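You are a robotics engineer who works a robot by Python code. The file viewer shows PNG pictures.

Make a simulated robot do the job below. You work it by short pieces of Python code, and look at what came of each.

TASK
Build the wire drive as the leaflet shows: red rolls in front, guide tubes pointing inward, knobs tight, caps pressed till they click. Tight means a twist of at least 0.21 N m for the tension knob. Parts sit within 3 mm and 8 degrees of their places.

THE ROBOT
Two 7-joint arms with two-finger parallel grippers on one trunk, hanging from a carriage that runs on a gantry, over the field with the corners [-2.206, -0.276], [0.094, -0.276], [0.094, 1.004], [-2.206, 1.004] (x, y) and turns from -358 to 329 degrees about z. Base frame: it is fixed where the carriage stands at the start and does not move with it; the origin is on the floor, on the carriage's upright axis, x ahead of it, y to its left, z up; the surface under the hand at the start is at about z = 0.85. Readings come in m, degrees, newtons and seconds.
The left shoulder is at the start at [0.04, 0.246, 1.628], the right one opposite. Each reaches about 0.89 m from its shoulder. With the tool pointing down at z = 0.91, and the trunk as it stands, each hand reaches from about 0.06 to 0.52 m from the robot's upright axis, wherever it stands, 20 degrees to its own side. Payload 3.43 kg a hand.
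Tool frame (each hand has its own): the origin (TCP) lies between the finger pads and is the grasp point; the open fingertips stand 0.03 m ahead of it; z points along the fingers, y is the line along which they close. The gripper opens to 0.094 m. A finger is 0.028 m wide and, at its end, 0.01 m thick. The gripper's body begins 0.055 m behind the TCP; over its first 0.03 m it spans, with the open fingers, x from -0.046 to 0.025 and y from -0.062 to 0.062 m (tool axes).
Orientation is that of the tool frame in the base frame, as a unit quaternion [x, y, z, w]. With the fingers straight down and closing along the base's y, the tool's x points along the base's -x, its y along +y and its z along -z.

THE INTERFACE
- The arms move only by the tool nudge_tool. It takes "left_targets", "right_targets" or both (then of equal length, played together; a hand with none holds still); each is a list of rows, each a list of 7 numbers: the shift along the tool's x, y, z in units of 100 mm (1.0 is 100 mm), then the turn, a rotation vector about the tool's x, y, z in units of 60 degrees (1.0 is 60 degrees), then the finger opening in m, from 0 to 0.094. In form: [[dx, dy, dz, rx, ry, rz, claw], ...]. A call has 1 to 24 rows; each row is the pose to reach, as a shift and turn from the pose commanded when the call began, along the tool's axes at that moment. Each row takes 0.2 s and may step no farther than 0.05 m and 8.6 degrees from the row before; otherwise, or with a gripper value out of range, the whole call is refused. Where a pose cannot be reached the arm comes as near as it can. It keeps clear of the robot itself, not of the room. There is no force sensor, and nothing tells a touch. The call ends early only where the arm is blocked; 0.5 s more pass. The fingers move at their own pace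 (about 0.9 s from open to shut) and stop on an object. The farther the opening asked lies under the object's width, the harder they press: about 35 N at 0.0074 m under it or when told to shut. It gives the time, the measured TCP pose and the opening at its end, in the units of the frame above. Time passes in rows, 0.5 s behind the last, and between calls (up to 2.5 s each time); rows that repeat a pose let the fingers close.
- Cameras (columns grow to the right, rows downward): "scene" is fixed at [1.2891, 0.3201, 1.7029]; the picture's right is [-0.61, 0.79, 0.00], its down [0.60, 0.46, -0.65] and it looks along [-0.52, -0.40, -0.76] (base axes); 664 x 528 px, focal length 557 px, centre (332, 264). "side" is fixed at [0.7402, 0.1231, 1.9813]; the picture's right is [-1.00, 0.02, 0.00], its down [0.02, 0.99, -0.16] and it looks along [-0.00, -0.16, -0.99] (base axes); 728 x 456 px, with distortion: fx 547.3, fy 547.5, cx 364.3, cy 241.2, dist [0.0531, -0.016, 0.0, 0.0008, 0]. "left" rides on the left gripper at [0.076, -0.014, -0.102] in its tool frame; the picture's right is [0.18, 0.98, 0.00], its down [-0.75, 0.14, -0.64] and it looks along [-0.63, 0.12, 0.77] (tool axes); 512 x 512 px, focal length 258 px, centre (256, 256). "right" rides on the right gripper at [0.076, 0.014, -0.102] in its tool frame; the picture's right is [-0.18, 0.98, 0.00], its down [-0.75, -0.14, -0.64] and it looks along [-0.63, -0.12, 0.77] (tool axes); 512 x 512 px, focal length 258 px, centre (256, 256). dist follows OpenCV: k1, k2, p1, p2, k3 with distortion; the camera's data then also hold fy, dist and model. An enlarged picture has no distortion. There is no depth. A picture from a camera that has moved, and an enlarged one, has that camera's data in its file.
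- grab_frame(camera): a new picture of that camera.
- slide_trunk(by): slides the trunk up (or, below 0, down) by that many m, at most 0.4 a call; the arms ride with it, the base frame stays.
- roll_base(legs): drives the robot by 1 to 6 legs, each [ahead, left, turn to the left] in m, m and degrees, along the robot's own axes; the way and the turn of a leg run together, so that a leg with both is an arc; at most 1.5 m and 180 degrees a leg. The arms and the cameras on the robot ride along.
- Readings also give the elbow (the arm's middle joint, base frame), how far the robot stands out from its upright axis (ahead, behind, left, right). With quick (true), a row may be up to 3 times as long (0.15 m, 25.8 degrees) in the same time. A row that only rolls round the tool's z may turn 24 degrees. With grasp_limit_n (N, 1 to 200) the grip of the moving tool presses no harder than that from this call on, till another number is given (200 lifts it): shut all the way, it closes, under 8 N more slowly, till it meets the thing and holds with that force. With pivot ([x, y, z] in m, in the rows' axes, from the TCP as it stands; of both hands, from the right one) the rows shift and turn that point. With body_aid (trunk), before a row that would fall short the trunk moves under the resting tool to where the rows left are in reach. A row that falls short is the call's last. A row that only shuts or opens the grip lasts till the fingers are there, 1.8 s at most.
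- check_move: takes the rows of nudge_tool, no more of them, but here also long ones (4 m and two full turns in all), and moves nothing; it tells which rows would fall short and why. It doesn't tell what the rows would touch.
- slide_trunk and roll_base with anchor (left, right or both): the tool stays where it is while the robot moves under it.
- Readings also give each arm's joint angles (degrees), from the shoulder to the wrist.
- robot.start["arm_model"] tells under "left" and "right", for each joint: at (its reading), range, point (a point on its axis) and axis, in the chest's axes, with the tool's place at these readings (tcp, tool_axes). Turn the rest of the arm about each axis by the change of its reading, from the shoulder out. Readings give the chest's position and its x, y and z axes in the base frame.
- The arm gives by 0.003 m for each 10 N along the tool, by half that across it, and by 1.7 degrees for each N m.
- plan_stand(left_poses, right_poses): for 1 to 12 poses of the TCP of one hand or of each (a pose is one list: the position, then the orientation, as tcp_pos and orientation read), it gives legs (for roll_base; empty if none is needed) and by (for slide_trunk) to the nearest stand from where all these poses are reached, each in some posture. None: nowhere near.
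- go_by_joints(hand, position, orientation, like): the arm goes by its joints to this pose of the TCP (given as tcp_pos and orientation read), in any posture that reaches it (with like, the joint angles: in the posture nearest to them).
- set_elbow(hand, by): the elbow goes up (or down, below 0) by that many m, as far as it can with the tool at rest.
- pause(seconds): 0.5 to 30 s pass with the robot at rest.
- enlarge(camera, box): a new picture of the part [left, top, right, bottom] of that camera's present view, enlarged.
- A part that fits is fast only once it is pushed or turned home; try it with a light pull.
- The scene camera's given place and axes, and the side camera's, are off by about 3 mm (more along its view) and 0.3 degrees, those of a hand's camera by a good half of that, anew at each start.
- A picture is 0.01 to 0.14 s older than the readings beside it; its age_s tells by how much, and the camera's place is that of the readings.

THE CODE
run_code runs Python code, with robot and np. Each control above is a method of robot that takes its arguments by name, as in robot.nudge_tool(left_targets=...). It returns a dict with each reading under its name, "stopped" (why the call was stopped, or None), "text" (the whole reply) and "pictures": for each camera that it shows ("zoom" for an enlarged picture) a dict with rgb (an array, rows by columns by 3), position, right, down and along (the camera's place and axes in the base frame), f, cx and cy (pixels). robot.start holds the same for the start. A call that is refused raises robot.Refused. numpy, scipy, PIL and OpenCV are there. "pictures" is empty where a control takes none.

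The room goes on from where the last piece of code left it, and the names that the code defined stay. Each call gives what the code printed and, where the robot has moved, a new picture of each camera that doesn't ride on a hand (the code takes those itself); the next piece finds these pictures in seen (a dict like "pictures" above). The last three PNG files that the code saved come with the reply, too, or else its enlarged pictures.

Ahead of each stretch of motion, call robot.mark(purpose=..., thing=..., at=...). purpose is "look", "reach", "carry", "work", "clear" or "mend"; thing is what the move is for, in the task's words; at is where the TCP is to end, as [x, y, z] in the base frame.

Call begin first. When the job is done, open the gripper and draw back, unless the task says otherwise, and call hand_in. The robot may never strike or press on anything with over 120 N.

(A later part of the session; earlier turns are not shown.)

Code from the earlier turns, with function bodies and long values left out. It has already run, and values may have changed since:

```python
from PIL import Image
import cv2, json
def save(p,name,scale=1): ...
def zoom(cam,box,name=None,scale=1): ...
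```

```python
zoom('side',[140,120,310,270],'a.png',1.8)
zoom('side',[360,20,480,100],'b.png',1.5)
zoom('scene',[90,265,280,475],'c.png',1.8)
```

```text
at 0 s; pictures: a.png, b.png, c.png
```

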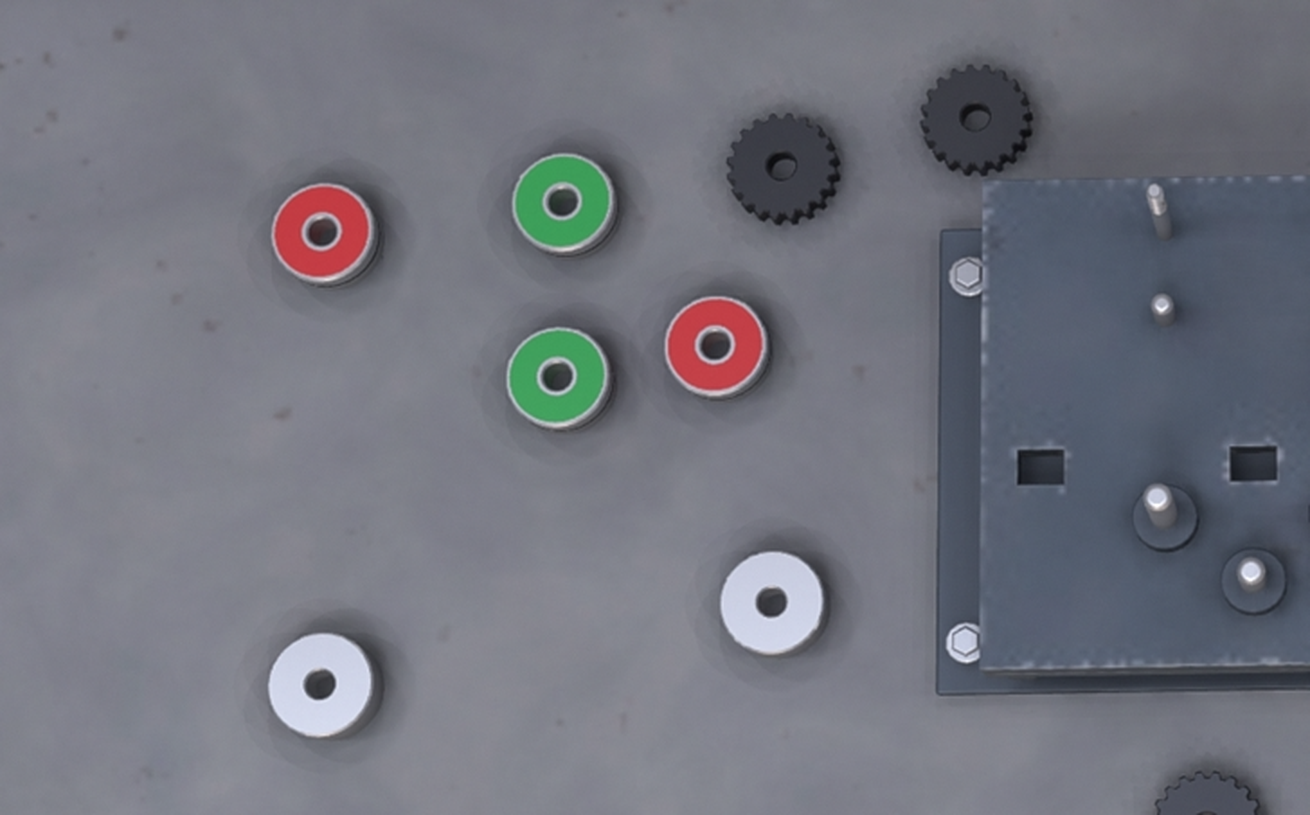

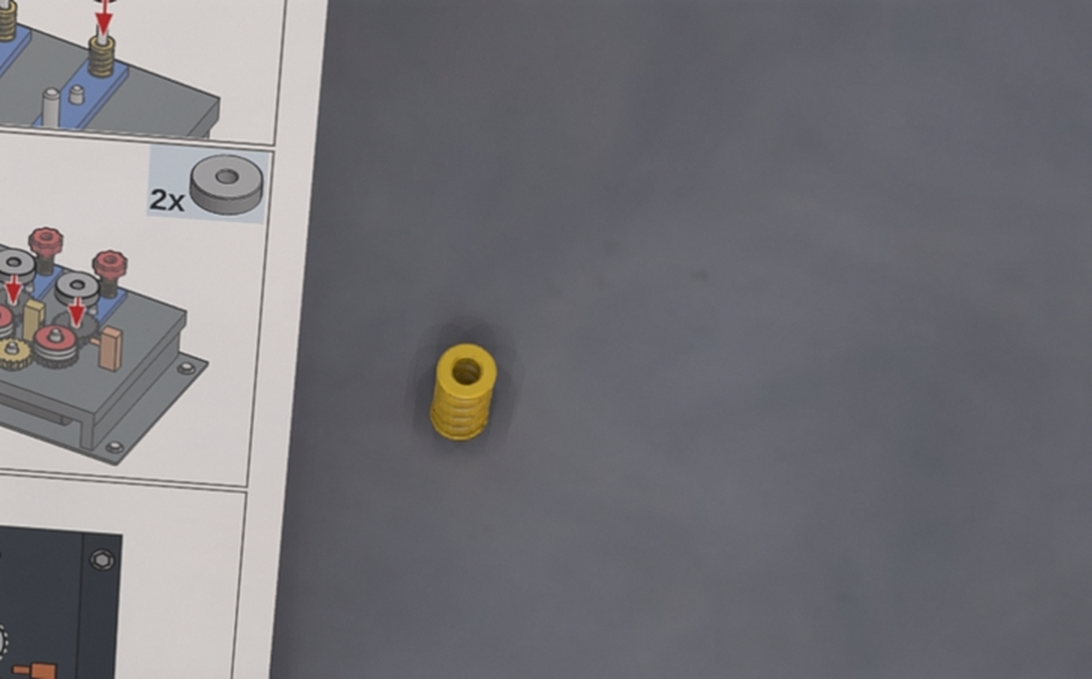

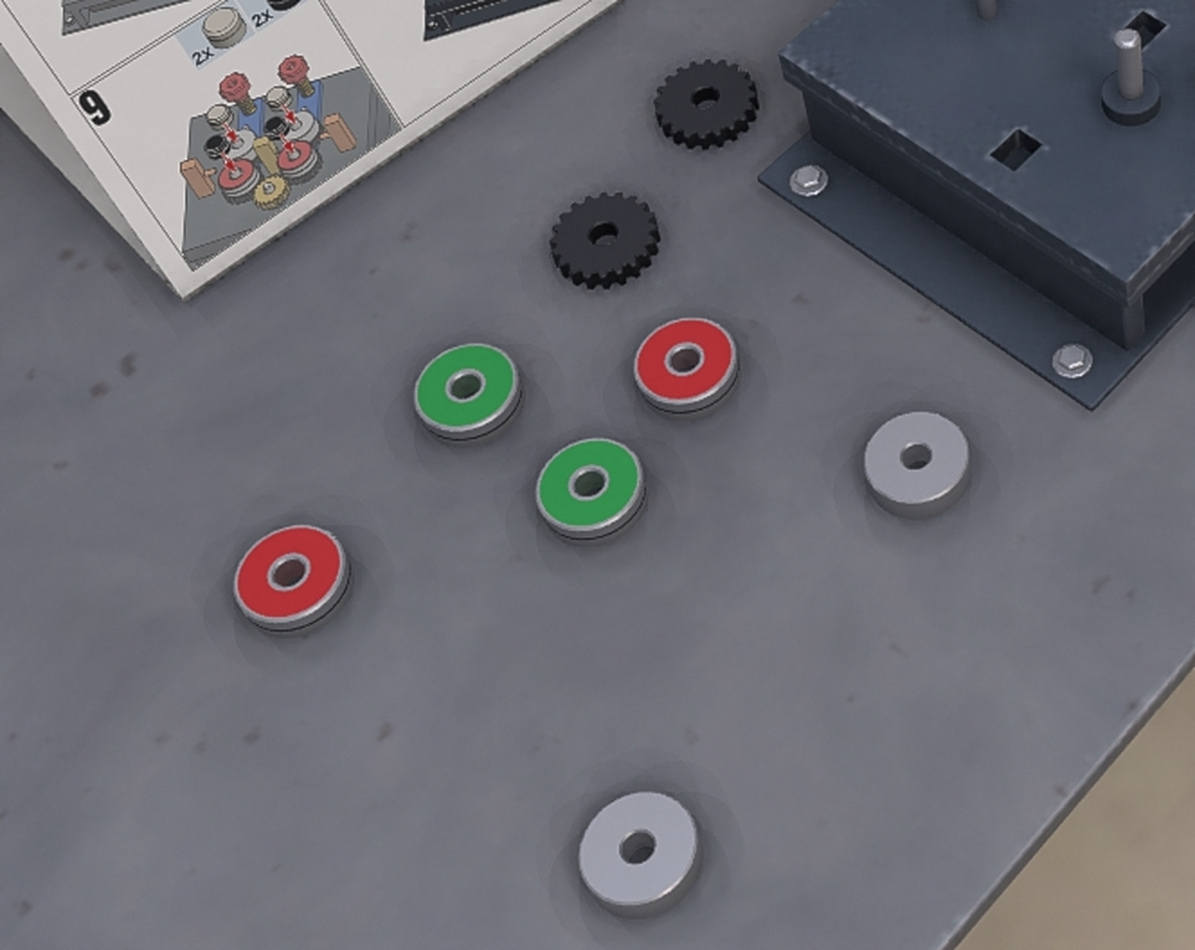

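```python
from scipy.spatial.transform import Rotation as Rot
np.set_printoptions(precision=4,suppress=True,linewidth=160)
S0=robot.start['pictures']
for k in S0: print(k,{a:b for a,b in S0[k].items() if a!='rgb'})
def ray(p,u,v):
    if p.get('dist') is not None:
        K=np.array([[p['f'],0,p['cx']],[0,p.get('fy',p['f']),p['cy']],[0,0,1.]])
        x,y=cv2.undistortPoints(np.array([[[u,v]]],float),K,np.array(p['dist'],float))[0,0]
    else:
        x=(u-p['cx'])/p['f']; y=(v-p['cy'])/p['f']
    d=x*np.array(p['right'])+y*np.array(p['down'])+np.array(p['along'])
    return np.array(p['position'],float),d/np.linalg.norm(d)
def onz(p,u,v,z):
    o,d=ray(p,u,v); return o+d*(z-o[2])/d[2]
def tri(rs):
    A=np.zeros((3,3));b=np.zeros(3)
    for o,d in rs:
        M=np.eye(3)-np.outer(d,d);A+=M;b+=M@o
    X=np.linalg.solve(A,b)
    return X,[np.linalg.norm(np.cross(X-o,d)) for o,d in rs]
pts={'red1':((163.5,162),(117,391.5)),'red2':((236.5,183.5),(204,344)),'grey1':((163,246),(194,452)),'grey2':((246.5,231),(255.5,366)),
'ygear':((421,242),(386,253)),'knob1':((419,209),(359,236)),'knob2':((452,224),(390,225)),'shaftC':((335,226),(324,273)),'g3':((327,272),(353,331)),'g4':((371.5,257),(369,291)),'armpin':((552.5,150),(388,141))}
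for k,(a,b) in pts.items():
    print(k,*tri([ray(S0['side'],*a),ray(S0['scene'],*b)]))
print(robot.start['text'])
```

```text
scene {'position': array([1.2891, 0.3201, 1.7029]), 'right': array([-0.6124,  0.7905,  0.    ]), 'down': array([ 0.5984,  0.4636, -0.6535]), 'along': array([-0.5166, -0.4002, -0.7569]), 'f': 557.3, 'cx': 332.0, 'cy': 264.0, 'age_s': 0.025}
right {'position': array([ 0.4091, -0.2526,  1.2668]), 'right': array([ 0.1843,  0.9829, -0.0003]), 'down': array([ 0.7536, -0.1411,  0.642 ]), 'along': array([ 0.6311, -0.1186, -0.7667]), 'f': 257.7, 'cx': 256.0, 'cy': 256.0, 'age_s': 0.032}
left {'position': array([0.5262, 0.2081, 1.2979]), 'right': array([-0.183 ,  0.9831,  0.0002]), 'down': array([0.7538, 0.1402, 0.6419]), 'along': array([ 0.631 ,  0.1176, -0.7668]), 'f': 257.7, 'cx': 256.0, 'cy': 256.0, 'age_s': 0.045}
side {'position': array([0.7402, 0.1231, 1.9813]), 'right': array([-0.9999,  0.0171,  0.    ]), 'down': array([ 0.0169,  0.9863, -0.164 ]), 'along': array([-0.0028, -0.1639, -0.9865]), 'f': 547.3, 'cx': 364.3, 'cy': 241.2, 'fy': 547.5, 'dist': array([ 0.0531, -0.016 ,  0.    ,  0.0008,  0.    ]), 'model': 'radial', 'age_s': 0.022}
red1 [ 1.1567 -0.2379  0.8615] [np.float64(0.001769614862589503), np.float64(0.001769614862589905)]
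red2 [ 1.0031 -0.1894  0.8631] [np.float64(0.0008416636528327837), np.float64(0.0008416636528328106)]
grey1 [ 1.1497 -0.0583  0.8645] [np.float64(0.0013713040001112505), np.float64(0.0013713040001112323)]
grey2 [ 0.9802 -0.0871  0.8635] [np.float64(0.0012598404862368023), np.float64(0.0012598404862366535)]
ygear [ 0.6186 -0.06    0.854 ] [np.float64(0.0004745016015452926), np.float64(0.0004745016015453713)]
knob1 [ 0.6211 -0.1277  0.8633] [np.float64(0.0011959108967484766), np.float64(0.0011959108967484556)]
knob2 [ 0.5536 -0.0951  0.862 ] [np.float64(0.0009446336598821203), np.float64(0.0009446336598822063)]
shaftC [ 0.7937 -0.0812  0.9399] [np.float64(0.00046443758678407), np.float64(0.0004644375867840557)]
g3 [ 0.8148 -0.      0.8552] [np.float64(0.0008837048094304135), np.float64(0.000883704809430399)]
g4 [ 0.7224 -0.0297  0.8566] [np.float64(0.0007129903258916748), np.float64(0.0007129903258915079)]
armpin [ 0.3454 -0.2423  0.8887] [np.float64(0.00021418365357720346), np.float64(0.00021418365357733375)]
time: 0.0
left_tcp_pos: [0.6006, 0.2228, 1.1952]
left_orientation: [0.0, 1.0, 0.0, 0.0]
left_finger_gap: 0.0943
left_joint angles: [30.9, -1.3, -1.6, 69.1, -1.5, -100.0, 3.6]
left_elbow: [0.2414, 0.238, 1.3518]
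right_tcp_pos: [0.4846, -0.2669, 1.1631]
right_orientation: [0.0, 1.0, 0.0, 0.0]
right_finger_gap: 0.0939
right_joint angles: [11.3, -4.7, 13.0, 92.8, -29.1, -104.6, 16.3]
right_elbow: [0.1367, -0.2248, 1.2999]
trunk travel left (down, up): [-0.781, 0.0]
robot x, y, heading: [0.0017, 0.0021, 0.0]
stands out: [0.648, 0.094, 0.305, 0.337]
chest position: [0.0004, 0.0004, 1.6282]
chest axes: [[1.0, 0.0, 0.0], [0.0, 1.0, 0.0], [0.0, 0.0, 1.0]]
at 0 s; pictures: none, as the robot has not moved
```

```python
def Rdown(yaw,tilt=0):
    # yaw: rotation about base z from home (closing along y)
    R0=Rot.from_quat([0,1,0,0])
    return Rot.from_euler('z',yaw,degrees=True)*R0
def P(x,y,z,yaw=0): return [x,y,z]+list(Rdown(yaw).as_quat())
for nm,p in [('red1',P(1.157,-0.238,0.885)),('grey1',P(1.15,-0.058,0.885)),('red2',P(1.003,-0.19,0.885)),('house',P(0.79,-0.1,0.96)),('arm',P(0.33,-0.21,0.885))]:
    for h in ('left','right'):
        try:
            r=robot.plan_stand(**{h+'_poses':[p]}); print(nm,h,r['text'])
        except Exception as e: print(nm,h,e)
```

```text
red1 left legs: None
by: None
red1 right legs: None
by: None
grey1 left legs: None
by: None
grey1 right legs: None
by: None
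red2 left legs: [[0.0936, -0.15, 0.0], [0.0, 0.0, -90.0]]
by: -0.5
red2 right legs: [[0.0936, -0.225, 0.0], [0.0, 0.0, 90.0]]
by: -0.5
house left legs: [[0.0936, -0.15, 0.0], [0.0, 0.0, -30.0]]
by: -0.4
house right legs: [[0.0936, 0.0, 0.0], [0.0, 0.0, 30.0]]
by: -0.4
arm left legs: [[0.075, -0.075, 0.0]]
by: -0.2
arm right legs: []
by: -0.1
at 0 s; pictures: scene, side
```

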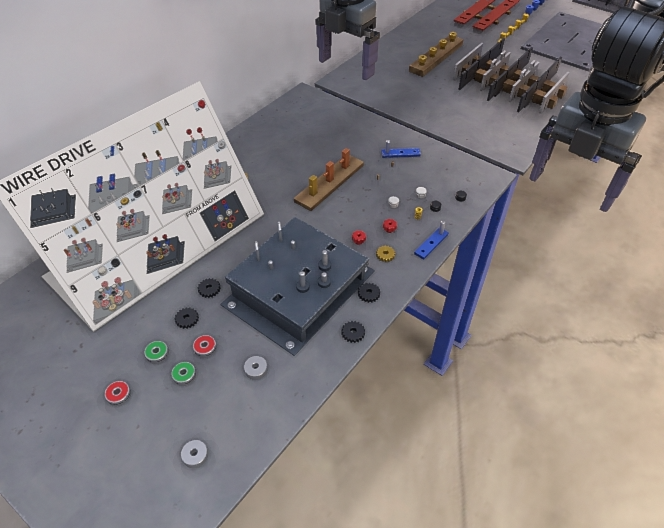

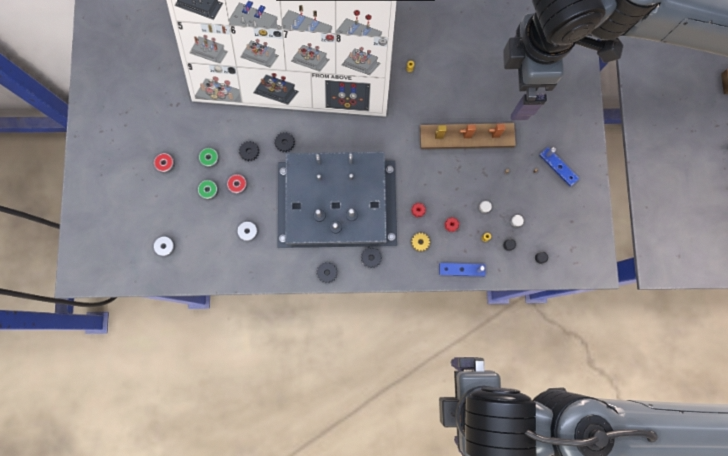

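```python
from scipy.optimize import least_squares
from scipy import ndimage as ndi
AM=robot.start['arm_model']
def fk(h,q,full=False):
    m=AM[h]; R=np.eye(3); t=np.zeros(3); pts=[];axs=[]
    for i in range(7):
        a=np.array(m['axis'][i]);a=a/np.linalg.norm(a); p=np.array(m['point'][i])
        pts.append(R@p+t); axs.append(R@a)
        Ri=Rot.from_rotvec(a*np.radians(q[i]-m['at'][i])).as_matrix()
        t=R@(p-Ri@p)+t; R=R@Ri
    T=R@np.array(m['tcp'])+t; Rt=R@np.array(m['tool_axes']).T
    return (T,Rt,np.array(pts),np.array(axs)) if full else (T,Rt)
for h in('left','right'):
    T,Rt,pp,aa=fk(h,[0,0,0,0,0,0,0],True); print(h,T,'\n',Rt,'\n',pp,'\n',aa)
def proj(p,X):
    X=np.atleast_2d(X)-np.array(p['position'])
    z=X@np.array(p['along']); x=X@np.array(p['right'])/z; y=X@np.array(p['down'])/z
    if p.get('dist') is not None:
        k1,k2,p1,p2,k3=p['dist']; r2=x*x+y*y; c=1+k1*r2+k2*r2*r2+k3*r2**3
        x,y=x*c+2*p1*x*y+p2*(r2+2*x*x), y*c+p1*(r2+2*y*y)+2*p2*x*y
    return np.c_[p['f']*x+p['cx'],p.get('fy',p['f'])*y+p['cy']]
z=zoom('side',[300,180,421,256]); print(z['rgb'].shape,{k:v for k,v in z.items() if k!='rgb'})
z=zoom('side',[300,180,340,220]); print(z['rgb'].shape,{k:v for k,v in z.items() if k!='rgb'})
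save(S0['left'],'a.png',1.5);save(S0['right'],'b.png',1.5)
```

```text
left [ 0.04    0.2461 -0.89  ] 
 [[-1.      0.0001 -0.    ]
 [ 0.0001  1.     -0.    ]
 [ 0.     -0.     -1.    ]] 
 [[ 0.04    0.1732  0.    ]
 [ 0.04    0.2462  0.    ]
 [ 0.04    0.2462 -0.1016]
 [ 0.0713  0.2462 -0.3387]
 [ 0.0401  0.2462 -0.6218]
 [ 0.04    0.2461 -0.7   ]
 [ 0.04    0.2461 -0.755 ]] 
 [[ 0.     -1.      0.    ]
 [ 1.      0.      0.    ]
 [-0.0001  0.      1.    ]
 [-0.0001 -1.      0.    ]
 [ 1.     -0.0001  0.0001]
 [-0.0001 -1.      0.    ]
 [ 0.      0.      1.    ]]
right [ 0.04   -0.2461 -0.8899] 
 [[-1.      0.0002  0.    ]
 [ 0.0002  1.      0.0001]
 [-0.      0.0001 -1.    ]] 
 [[ 0.04   -0.1732  0.    ]
 [ 0.04   -0.2462  0.    ]
 [ 0.04   -0.2462 -0.1016]
 [ 0.0713 -0.2462 -0.3387]
 [ 0.04   -0.2462 -0.6218]
 [ 0.04   -0.2461 -0.6999]
 [ 0.04   -0.2461 -0.7549]] 
 [[ 0.     -1.      0.    ]
 [-1.      0.     -0.0001]
 [ 0.      0.     -1.    ]
 [-0.0001 -1.      0.    ]
 [-1.      0.0001  0.    ]
 [-0.0002 -1.     -0.0001]
 [ 0.      0.0001 -1.    ]]
(453, 728, 3) {'position': array([0.7402, 0.1231, 1.9813]), 'right': array([-0.9999,  0.0171,  0.    ]), 'down': array([ 0.0169,  0.9863, -0.164 ]), 'along': array([-0.0028, -0.1639, -0.9865]), 'f': 3267.2, 'cx': 386.7, 'cy': 365.0, 'age_s': 0.022}
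(453, 728, 3) {'position': array([0.7402, 0.1231, 1.9813]), 'right': array([-0.9999,  0.0171,  0.    ]), 'down': array([ 0.0169,  0.9863, -0.164 ]), 'along': array([-0.0028, -0.1639, -0.9865]), 'f': 6204.9, 'cx': 865.9, 'cy': 693.3, 'age_s': 0.022}
at 0 s; pictures: a.png, b.png
```

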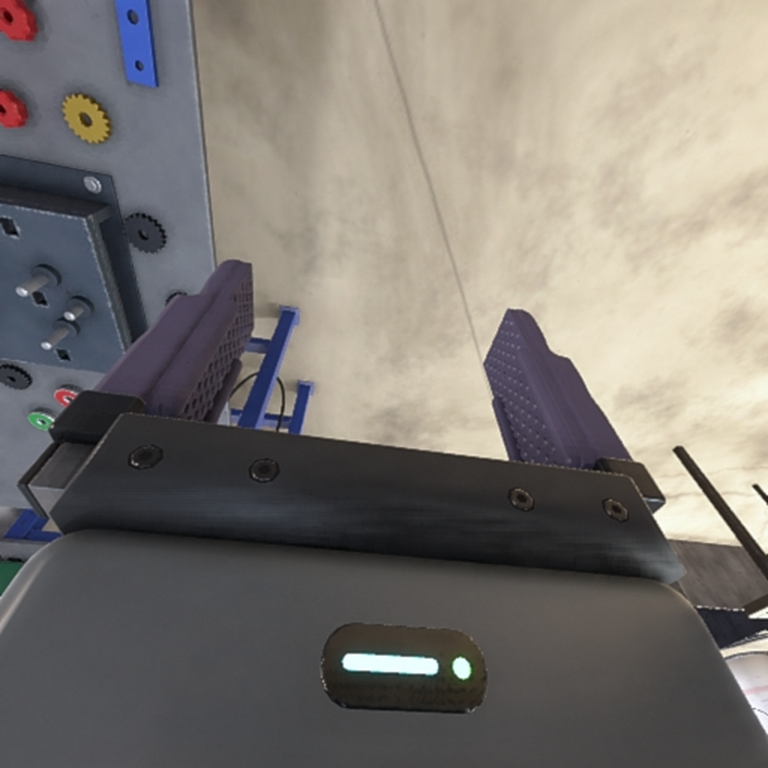

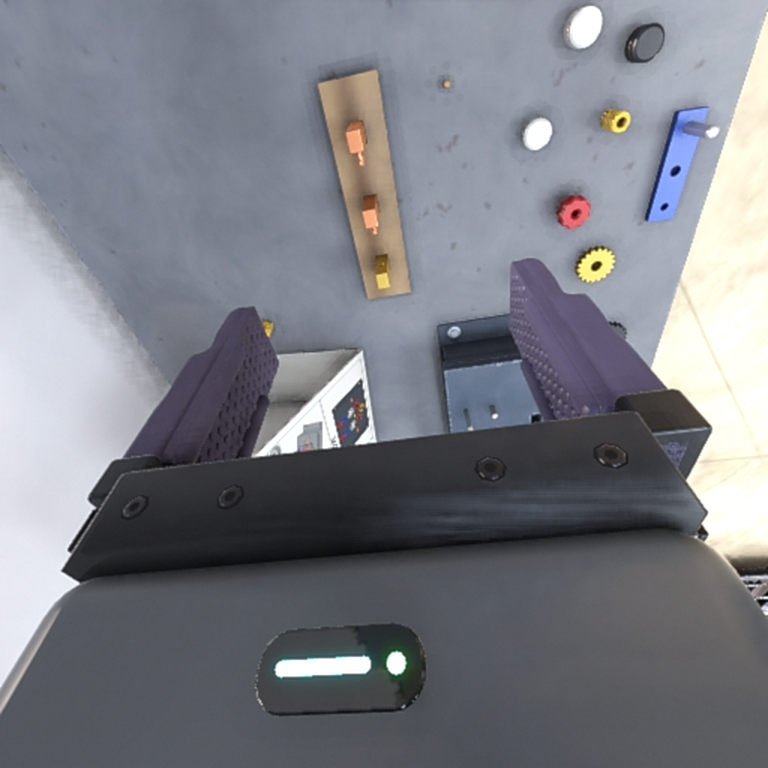

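```python
def camnow(cam):
    return robot.grab_frame(camera=cam)['pictures'][cam]
def zat(cam,X,half=55,base=None):
    b=base if base is not None else (S0[cam] if cam in('side','scene') else camnow(cam))
    u,v=proj(b,X)[0]; H,W=b['rgb'].shape[:2]
    hw=half; hh=half*H/W
    u=np.clip(u,hw,W-hw); v=np.clip(v,hh,H-hh)
    z=zoom(cam,[round(u-hw),round(v-hh),round(u+hw),round(v+hh)]); z['cam']=cam
    return z
def samp(img,uv):
    uv=np.asarray(uv,np.float32)
    return cv2.remap(img,uv[...,0]-0.5,uv[...,1]-0.5,cv2.INTER_LINEAR)
def crop(p,X,half,out=400):
    # crop centred on X, half in px; returns image and transform
    u,v=proj(p,X)[0]; s=out/(2*half)
    M=np.array([[s,0,-(u-half-0.5)*s-0.5],[0,s,-(v-half-0.5)*s-0.5]])
    return cv2.warpAffine(p['rgb'],M,(out,out),flags=cv2.INTER_CUBIC),(u-half,v-half,s)
def grid(ims,n):
    while len(ims)%n: ims.append(np.zeros_like(ims[0]))
    return np.vstack([np.hstack(ims[i:i+n]) for i in range(0,len(ims),n)])
def sv(img,name): Image.fromarray(img).save(name)
ZA=zoom('side',[265,140,410,255]); ZB=zoom('scene',[215,210,385,355])
A={'studL':((511,105),(309,212)),'studR':((746,101),(461,82)),'pinL':((521,253),(404,340)),'pinR':((751,249),(552,208)),
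'shL':((515,507),(611,413)),'shR':((753,502),(758,274)),'shC':((637,604),(756,420)),
'c1':((288,95),(107,437)),'c2':((987,85),(564,44)),'c3':((1001,722),(1050,320)),'c4':((284,732),(614,768)),
'sL1':((333,446),(413,584)),'sL3':((394,490),(488,570)),'sR1':((888,437),(768,250)),'sR3':((948,481),(835,238)),'b1':((233,159),(76,620)),'b3':((1078,750),(1086,397))}
for k,(a,b) in A.items():
    X,e=tri([ray(ZA,a[0]/1.8,a[1]/1.8),ray(ZB,b[0]/1.8,b[1]/1.8)]); print(k,X,round(e[0]*1000,2))
```

```text
studL [ 0.825  -0.217   0.9583] 1.53
studR [ 0.7608 -0.217   0.9586] 1.44
pinL [ 0.8251 -0.1846  0.9267] 1.25
pinR [ 0.7607 -0.1847  0.9265] 1.24
shL [ 0.8252 -0.1067  0.9515] 0.75
shR [ 0.7609 -0.1073  0.9503] 0.72
shC [ 0.7933 -0.0825  0.936 ] 0.68
c1 [ 0.8931 -0.2376  0.9095] 1.27
c2 [ 0.6929 -0.238   0.9085] 0.7
c3 [ 0.6934 -0.0529  0.908 ] 0.43
c4 [ 0.8929 -0.0522  0.9113] 1.3
sL1 [ 0.8797 -0.134   0.9107] 1.12
sL3 [ 0.8628 -0.1215  0.9093] 0.87
sR1 [ 0.7232 -0.1342  0.9097] 1.05
sR3 [ 0.7066 -0.1217  0.9089] 0.73
b1 [ 0.918  -0.2377  0.8499] 1.45
b3 [ 0.6683 -0.0537  0.8494] 0.55
at 0 s; pictures: 034_zoom.png, 035_zoom.png
```

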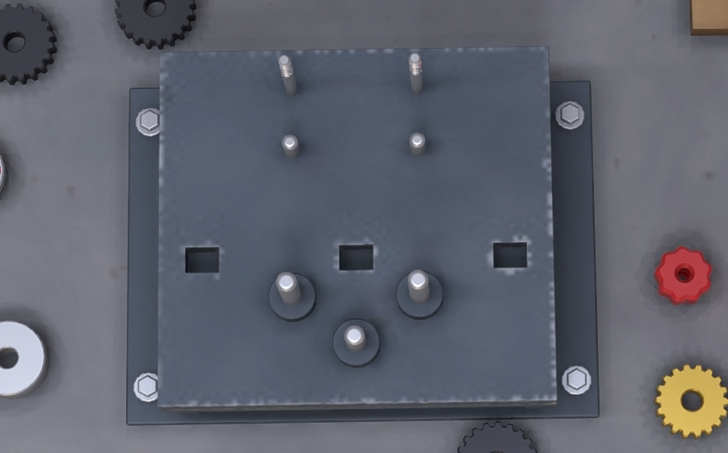

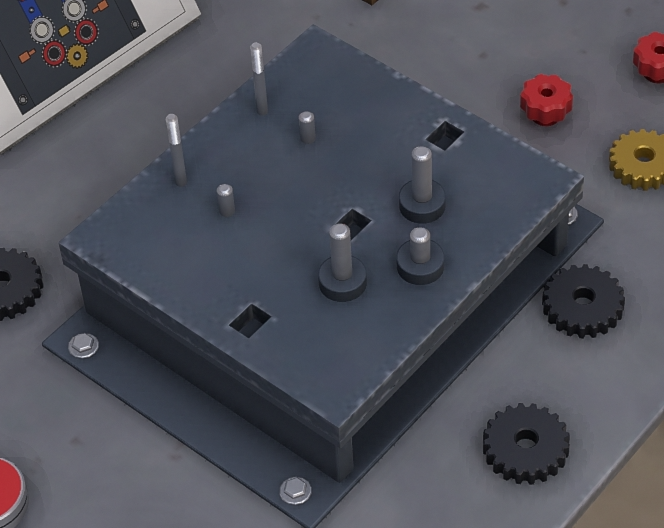

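```python
def onz_many(p,uv,z):
    x=(uv[:,0]-p['cx'])/p['f']; y=(uv[:,1]-p['cy'])/p['f']
    d=x[:,None]*p['right']+y[:,None]*p['down']+p['along']
    return p['position']+d*((z-p['position'][2])/d[:,2])[:,None]
def fitcirc(p,C,r,w=0.0015,ang=(0,360),chan=None,sign=0,fixr=False,iters=3,n=120,sig=1.0):
    """fit a level circle at height C[2]; chan: weights over rgb (or None = colour gradient size); sign +1: brighter outside"""
    img=cv2.GaussianBlur(p['rgb'].astype(np.float32),(0,0),sig)
    C=np.array(C,float); 
    if isinstance(ang[0],(list,tuple)): a=np.concatenate([np.radians(np.arange(x,y,360/n)) for x,y in ang])
    else: a=np.radians(np.arange(ang[0],ang[1],360/n))
    H,W=img.shape[:2]
    for it in range(iters):
        ww=w*(1 if it==0 else 0.6); s=np.linspace(-ww,ww,41)
        X=C+np.stack([np.cos(a)[:,None]*(r+s),np.sin(a)[:,None]*(r+s),np.zeros((len(a),len(s)))],-1)
        uv=proj(p,X.reshape(-1,3)).reshape(len(a),len(s),2)
        I=samp(img,uv); G=np.gradient(I,axis=1)
        if chan is None: g=np.linalg.norm(G,axis=2)
        else:
            g=G@np.array(chan,float); g=g*sign if sign else abs(g)
        k=g[:,1:-1].argmax(1)+1; i=np.arange(len(a))
        # centroid of the peak
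        gm=g[i,k]; wt=np.clip(g-0.6*gm[:,None],0,None)*(abs(np.arange(41)[None]-k[:,None])<=8)
        ss=(wt*s).sum(1)/np.maximum(wt.sum(1),1e-9)
        ok=(gm>0.25*np.median(gm))&(uv[:,20,0]>2)&(uv[:,20,0]<W-2)&(uv[:,20,1]>2)&(uv[:,20,1]<H-2)
        Q=C[:2]+np.c_[np.cos(a),np.sin(a)]*(r+ss)[:,None]; Q=Q[ok]
        if fixr: f=lambda x:np.linalg.norm(Q-x,axis=1)-r; x0=C[:2]
        else: f=lambda x:np.linalg.norm(Q-x[:2],axis=1)-x[2]; x0=np.r_[C[:2],r]
        o=least_squares(lambda x:f(x)*1000,x0,loss='cauchy',f_scale=0.1)
        C[:2]=o.x[:2]
        if not fixr: r=o.x[2]
    return C,r,float(np.median(abs(o.fun))),np.c_[Q,np.full(len(Q),C[2])]
def showfit(p,C,r,Q=None,out=300,k=1.7,label=''):
    half=np.abs(proj(p,C+np.array([[r,0,0],[0,r,0],[r*.7,r*.7,0],[r*.7,-r*.7,0]]))-proj(p,C)).max()*k
    im,(u0,v0,s)=crop(p,C,half,out); im=im.copy()
    a=np.linspace(0,2*np.pi,37); uv=(proj(p,C+r*np.c_[np.cos(a),np.sin(a),0*a])-[u0,v0])*s-0.5
    for q in uv: cv2.circle(im,(int(round(q[0]*16)),int(round(q[1]*16))),16,(0,255,255),-1,cv2.LINE_AA,4)
    cv2.putText(im,label,(3,14),0,0.5,(255,255,0),1)
    return im
guess={'red1':(163.5,162,.8615),'red2':(236.5,183.5,.8615),'grn1':(208,157,.8615),'grn2':(207.3,189,.8615),'grey1':(163,246,.8635),'grey2':(246.5,231,.8635),
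'g1':(249,150.5,.857),'g2':(284.5,141.5,.857),'g3':(327,272,.857),'g4':(371.5,257,.857),'yg':(421,242,.857),'knob1':(419,209,.864),'knob2':(452,224,.864),
'w1':(486,206,.86),'w2':(517.5,220,.86),'k1':(510,244.5,.86),'k2':(542,257,.86),'sp1':(487.5,236,.87),'sp2':(411,64,.87),'armA':(463,269,.854),'armB':(559,166,.854)}
G={k:onz(S0['side'],*v) for k,v in guess.items()}
ZS={};ims=[]
for k,X in G.items():
    for cam in('side','scene'):
        ZS[k,cam]=zat(cam,X,half=45 if cam=='side' else 42)
def sheet(keys,half=0.032,out=330,n=4):
    ims=[]
    for k in keys:
        for cam in('side','scene'):
            p=ZS[k,cam]; d=(G[k]-p['position'])@p['along']
            im=crop(p,G[k],half*p['f']/d,out)[0].copy(); cv2.putText(im,k,(3,14),0,0.5,(255,255,0),1); ims.append(im)
    return grid(ims,n)
sv(sheet(['red1','grey2','g3','yg','g1','g4']),'a.png'); sv(sheet(['knob1','knob2','w1','k1','sp1','sp2'],0.024),'b.png'); sv(sheet(['armA','armB'],0.052,600,2),'c.png')
```

```text
at 0 s; pictures: a.png, b.png, c.png
```

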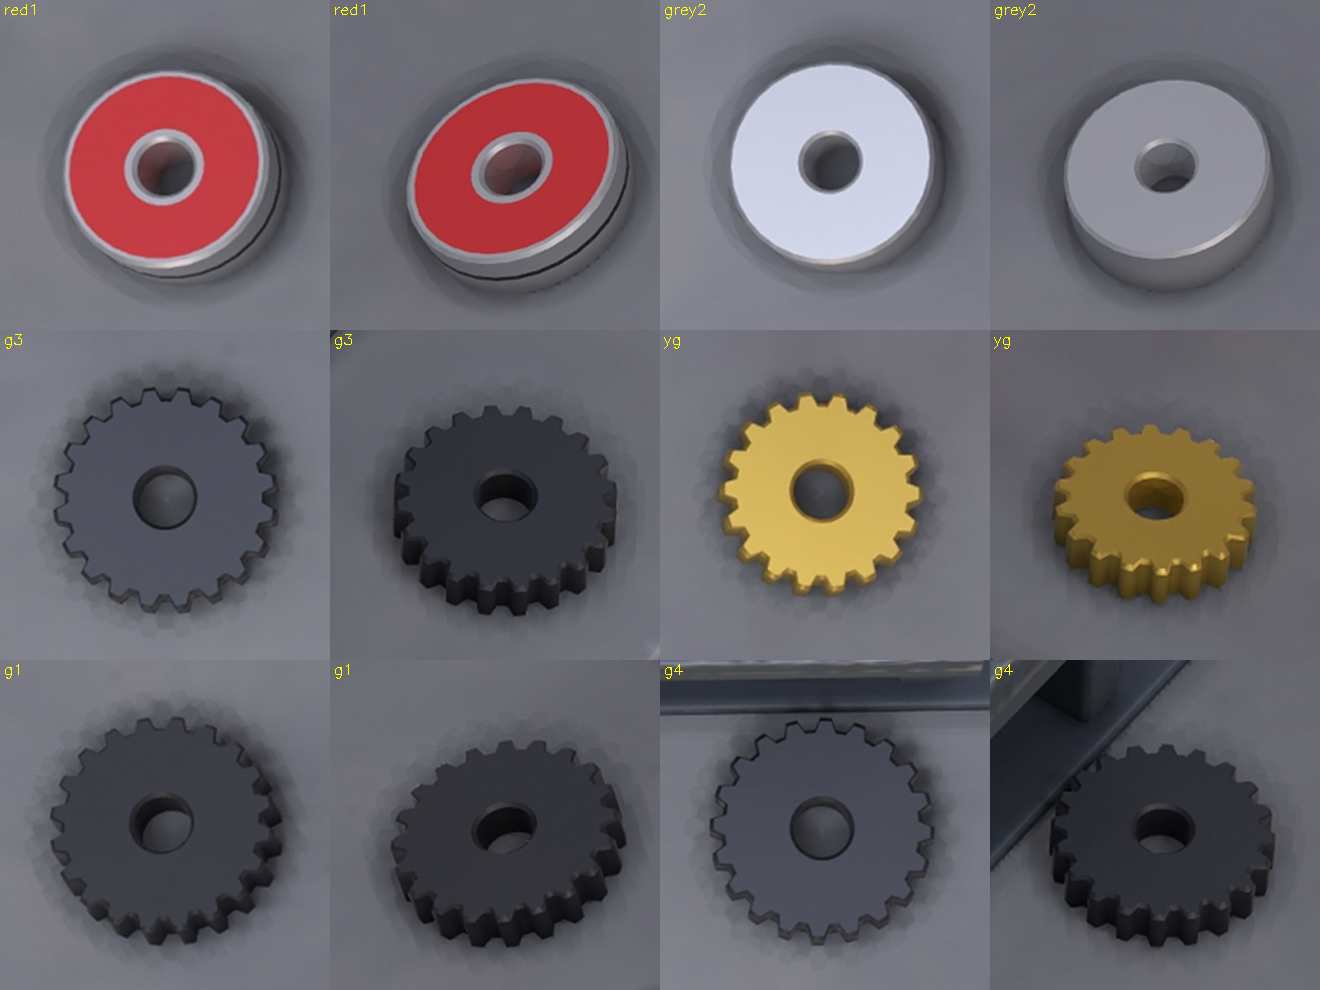

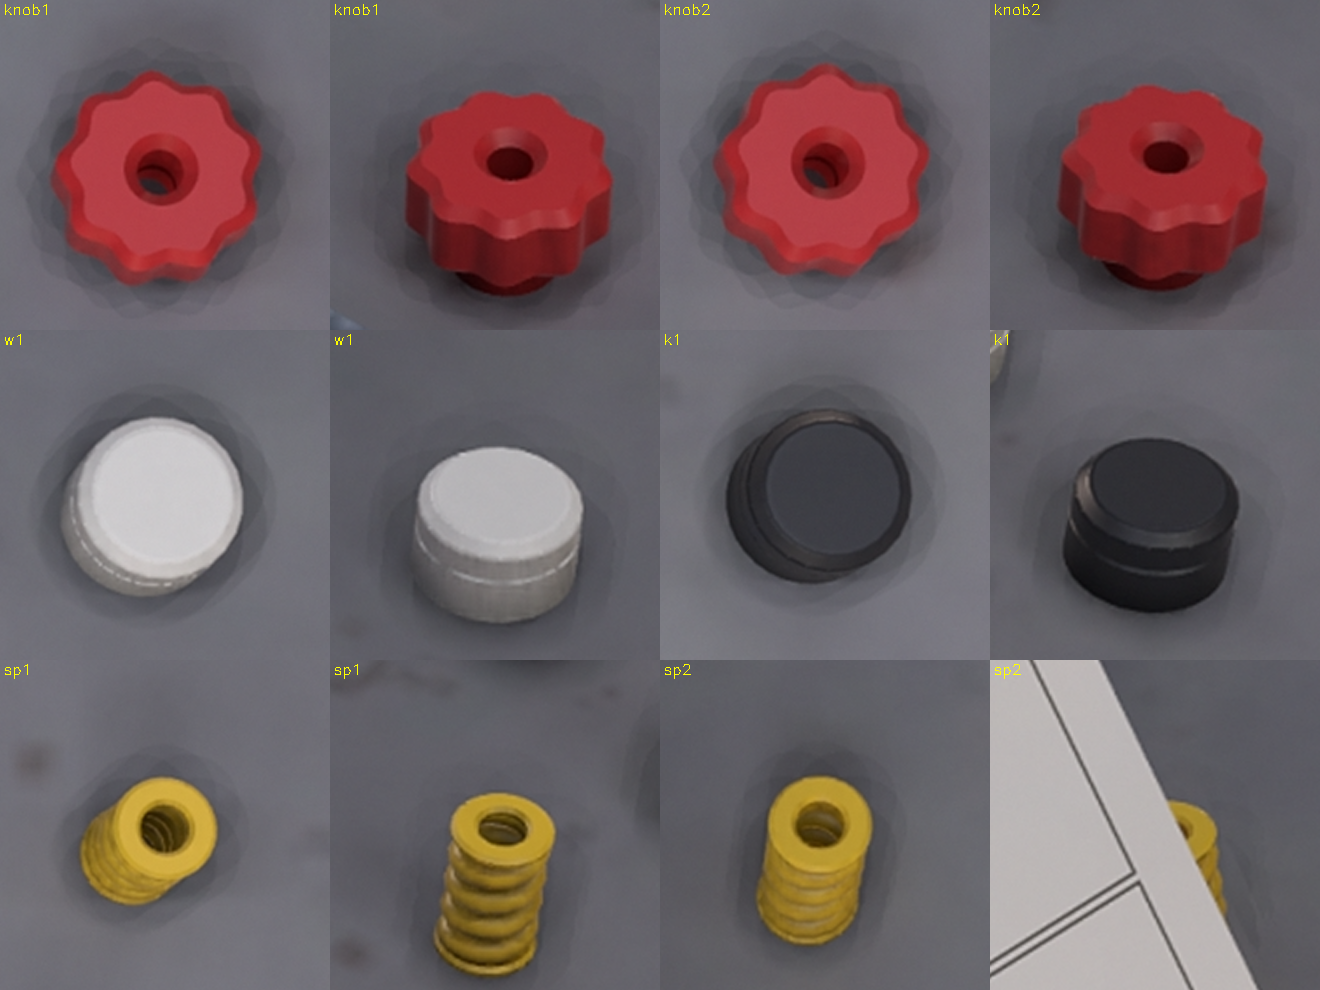

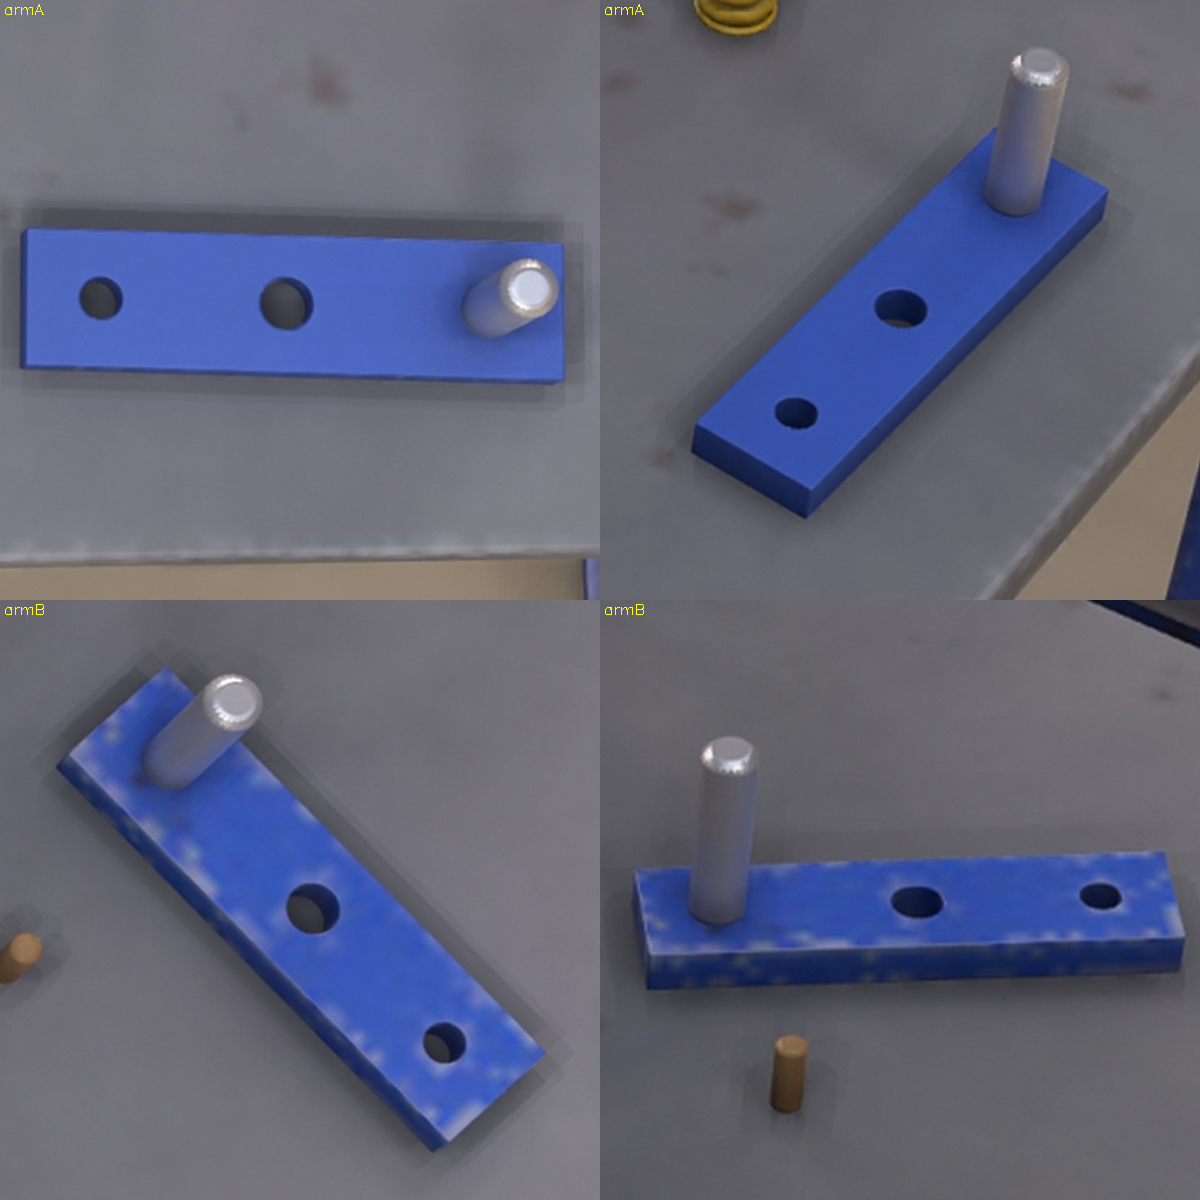

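```python
def search(p,C,r,span=0.005,step=0.00025,chan=None,sign=0,ang=(0,360),sig=1.0):
    img=cv2.GaussianBlur(p['rgb'].astype(np.float32),(0,0),sig)
    if isinstance(ang[0],(list,tuple)): a=np.concatenate([np.radians(np.arange(x,y,7.5)) for x,y in ang])
    else: a=np.radians(np.arange(ang[0],ang[1],7.5))
    g=np.arange(-span,span+1e-9,step); dx,dy=[m.ravel() for m in np.meshgrid(g,g)]
    def ring(rr):
        X=np.stack([C[0]+dx[:,None]+rr*np.cos(a),C[1]+dy[:,None]+rr*np.sin(a),np.full((len(dx),len(a)),C[2])],-1)
        return samp(img,proj(p,X.reshape(-1,3)).reshape(len(dx),len(a),2))
    D=ring(r+0.00035)-ring(r-0.00035)
    if chan is None: sc=np.sqrt(np.linalg.norm(D,axis=2)).mean(1)
    else:
        d=D@np.array(chan,float); d=d*sign if sign else abs(d); sc=(np.sign(d)*np.sqrt(abs(d))).mean(1)
    k=sc.argmax(); return np.array([C[0]+dx[k],C[1]+dy[k],C[2]])
RED=(1,-.5,-.5);GRN=(-.5,1,-.5);BLU=(-.5,-.5,1);YEL=(.5,.5,-1);LUM=(1/3,1/3,1/3)
F={} # name: centre guess, r, chan, sign
for k in('red1','red2'):F[k]=[G[k],0.0183,RED,-1]
for k in('grn1','grn2'):F[k]=[G[k],0.0183,GRN,-1]
for k in('grey1','grey2'):F[k]=[G[k],0.0063,LUM,1]
for k in('g1','g2','g3','g4'):F[k]=[G[k],0.0063,None,0]
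F['yg']=[G['yg'],0.0063,None,0]
for k in('knob1','knob2'):F[k]=[G[k],0.0054,None,0]
for k in('w1','w2','k1','k2'):F[k]=[G[k],0.0097,None,0]
for k in('sp1','sp2'):F[k]=[G[k],0.0037,LUM,1]
def fromcrop(k,cam,u,v,half,out,z):
    p=ZS[k,cam]; d=(G[k]-p['position'])@p['along']; _,(u0,v0,s)=crop(p,G[k],half*p['f']/d,out)
    return onz(p,u0+u/s,v0+v/s,z)
F['armA_s']=[fromcrop('armA','side',101,298,.052,600,.854),0.0037,BLU,1];F['armA_m']=[fromcrop('armA','side',286,303,.052,600,.854),0.0046,BLU,1]
F['armB_s']=[fromcrop('armB','side',445,443,.052,600,.854),0.0037,BLU,1];F['armB_m']=[fromcrop('armB','side',313,308,.052,600,.854),0.0046,BLU,1]
OBS=[] # dict(name,cam,pic geometry,uv)
def observe(k,p,C=None,span=0.005,store=True,**kw):
    C0,r,ch,sg=F[k]; C=C0 if C is None else C
    C=search(p,C,r,span,chan=ch,sign=sg,ang=kw.get('ang',(0,360)))
    C,r2,e,Q=fitcirc(p,C,r,w=kw.pop('w',0.0007),chan=ch,sign=sg,**kw)
    o=dict(name=k,cam=p['cam'],g={a:b for a,b in p.items() if a!='rgb'},uv=proj(p,C)[0],r=r2,e=e,C=C)
    if store: OBS.append(o)
    return o,showfit(p,C,r2,out=160,label=k+' '+p['cam'])
ims=[]
for k in F:
    for cam in('side','scene'):
        if k=='sp2' and cam=='scene': continue
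        o,im=observe(k,ZS[k.split('_')[0],cam]); ims.append(im); print(k,cam,o['C'],round(o['r']*1000,2),round(o['e'],3))
sv(grid(ims,8),'a.png')
```

```text
red1 side [ 1.158  -0.239   0.8615] 18.31 0.034
red1 scene [ 1.1561 -0.2365  0.8615] 18.27 0.036
red2 side [ 1.0038 -0.1908  0.8615] 18.31 0.032
red2 scene [ 1.0026 -0.1886  0.8615] 18.25 0.038
grn1 side [ 1.0647 -0.2497  0.8615] 18.29 0.048
grn1 scene [ 1.0632 -0.2471  0.8615] 18.24 0.042
grn2 side [ 1.0647 -0.1793  0.8615] 18.3 0.037
grn2 scene [ 1.0631 -0.1771  0.8615] 18.25 0.039
grey1 side [ 1.1504 -0.0599  0.8635] 6.21 0.043
grey1 scene [ 1.1493 -0.0576  0.8635] 6.2 0.062
grey2 side [ 0.9798 -0.0889  0.8635] 6.2 0.043
grey2 scene [ 0.9795 -0.0865  0.8635] 6.17 0.062
g1 side [ 0.9804 -0.2644  0.857 ] 6.34 0.033
g1 scene [ 0.979  -0.2622  0.857 ] 6.22 0.081
g2 side [ 0.9044 -0.2832  0.857 ] 6.35 0.039
g2 scene [ 0.9034 -0.281   0.857 ] 6.21 0.07
g3 side [ 0.815  -0.0001  0.857 ] 6.29 0.024
g3 scene [0.8137 0.001  0.857 ] 6.27 0.057
g4 side [ 0.7232 -0.0296  0.857 ] 6.3 0.033
g4 scene [ 0.7223 -0.0286  0.857 ] 6.22 0.064
yg side [ 0.6196 -0.0608  0.857 ] 6.27 0.037
yg scene [ 0.6192 -0.0597  0.857 ] 6.19 0.087
knob1 side [ 0.6222 -0.1281  0.864 ] 5.4 0.028
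knob1 scene [ 0.6184 -0.1282  0.864 ] 5.34 0.07
knob2 side [ 0.5538 -0.0959  0.864 ] 5.4 0.031
knob2 scene [ 0.5502 -0.0962  0.864 ] 5.35 0.061
w1 side [ 0.4808 -0.1342  0.86  ] 10.53 0.139
w1 scene [ 0.4806 -0.1328  0.86  ] 10.3 0.11
w2 side [ 0.416  -0.1026  0.86  ] 10.53 0.101
w2 scene [ 0.4159 -0.1014  0.86  ] 10.25 0.083
k1 side [ 0.4349 -0.0521  0.86  ] 9.64 0.049
k1 scene [ 0.4341 -0.0518  0.86  ] 10.16 0.161
k2 side [ 0.3711 -0.0238  0.86  ] 9.63 0.055
k2 scene [ 0.3704 -0.0238  0.86  ] 10.16 0.15
sp1 side [ 0.4838 -0.0674  0.87  ] 3.57 0.046
sp1 scene [ 0.4838 -0.0666  0.87  ] 3.56 0.048
sp2 side [ 0.6303 -0.448   0.87  ] 3.64 0.057
armA_s side [ 0.5686 -0.0034  0.854 ] 3.59 0.056
armA_s scene [ 0.5678 -0.0027  0.854 ] 3.65 0.049
armA_m side [ 0.5365 -0.0019  0.854 ] 4.5 0.034
armA_m scene [ 0.5358 -0.0013  0.854 ] 4.56 0.048
armB_s side [ 0.2986 -0.1926  0.854 ] 3.7 0.053
armB_s scene [ 0.2995 -0.1916  0.854 ] 3.78 0.111
armB_m side [ 0.3196 -0.217   0.854 ] 4.6 0.052
armB_m scene [ 0.3204 -0.2159  0.854 ] 4.6 0.112
at 0 s; pictures: a.png
```

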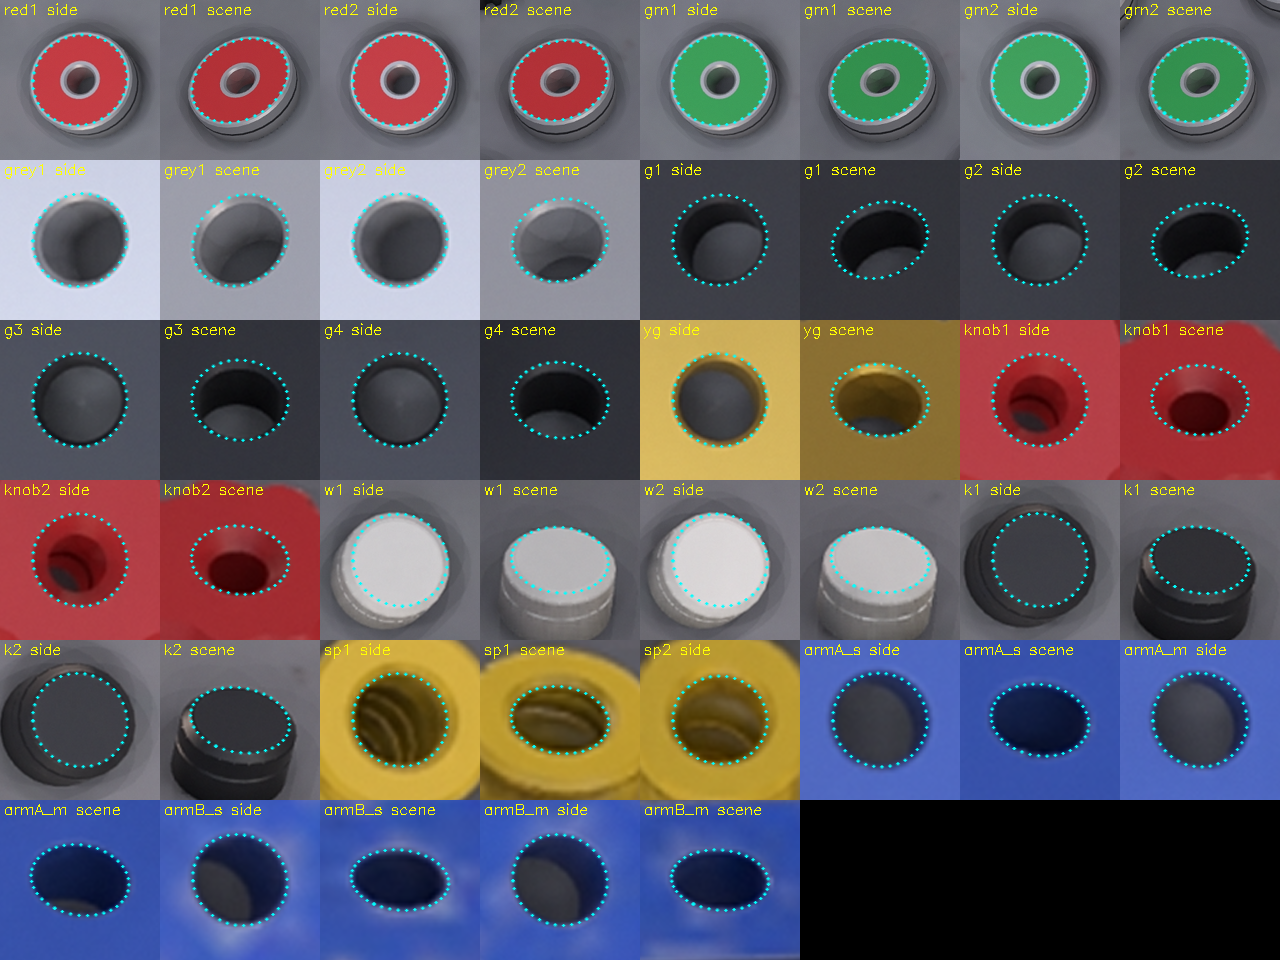

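```python
OBS=[o for o in OBS if o['name'] not in('w1','w2','k1','k2')]
Hh={'studL':[0.825,-0.217,0.9583],'studR':[0.7608,-0.217,0.9583],'pinL':[0.8251,-0.1846,0.9267],'pinR':[0.7607,-0.1847,0.9267],'shL':[0.8252,-0.107,0.951],'shR':[0.7609,-0.1073,0.951],'shC':[0.7933,-0.0825,0.936],
 'slotL':[0.871,-0.128,0.910],'slotC':[0.793,-0.128,0.910],'slotR':[0.715,-0.128,0.910]}
for k,v in Hh.items():
    G[k]=np.array(v)
    for cam in('side','scene'): ZS[k,cam]=zat(cam,G[k]-[0,0,0.01],half=40)
sv(sheet(['studL','studR','pinL','pinR','shL','shC'],0.012),'a.png')
sv(sheet(['slotL','slotC','slotR','shR'],0.016),'b.png')
ims=[]
for cam,keys in(('right',['knob2','yg','sp1','armA_s','armA_m','w1','w2','k1']),('left',['knob1','knob2','yg','armA_s','armA_m','g4','shL','shR','shC','g1','red2','grn2'])):
    for k in keys:
        X=F[k][0] if k in F else G[k]
        ZS[k,cam]=p=zat(cam,X,half=35,base=S0[cam]); d=(X-p['position'])@p['along']
        im=crop(p,X,0.024*p['f']/d,260)[0].copy(); cv2.putText(im,k+cam,(3,14),0,0.5,(255,255,0),1); ims.append(im)
sv(grid(ims,5),'c.png')
```

```text
at 0 s; pictures: a.png, b.png, c.png
```

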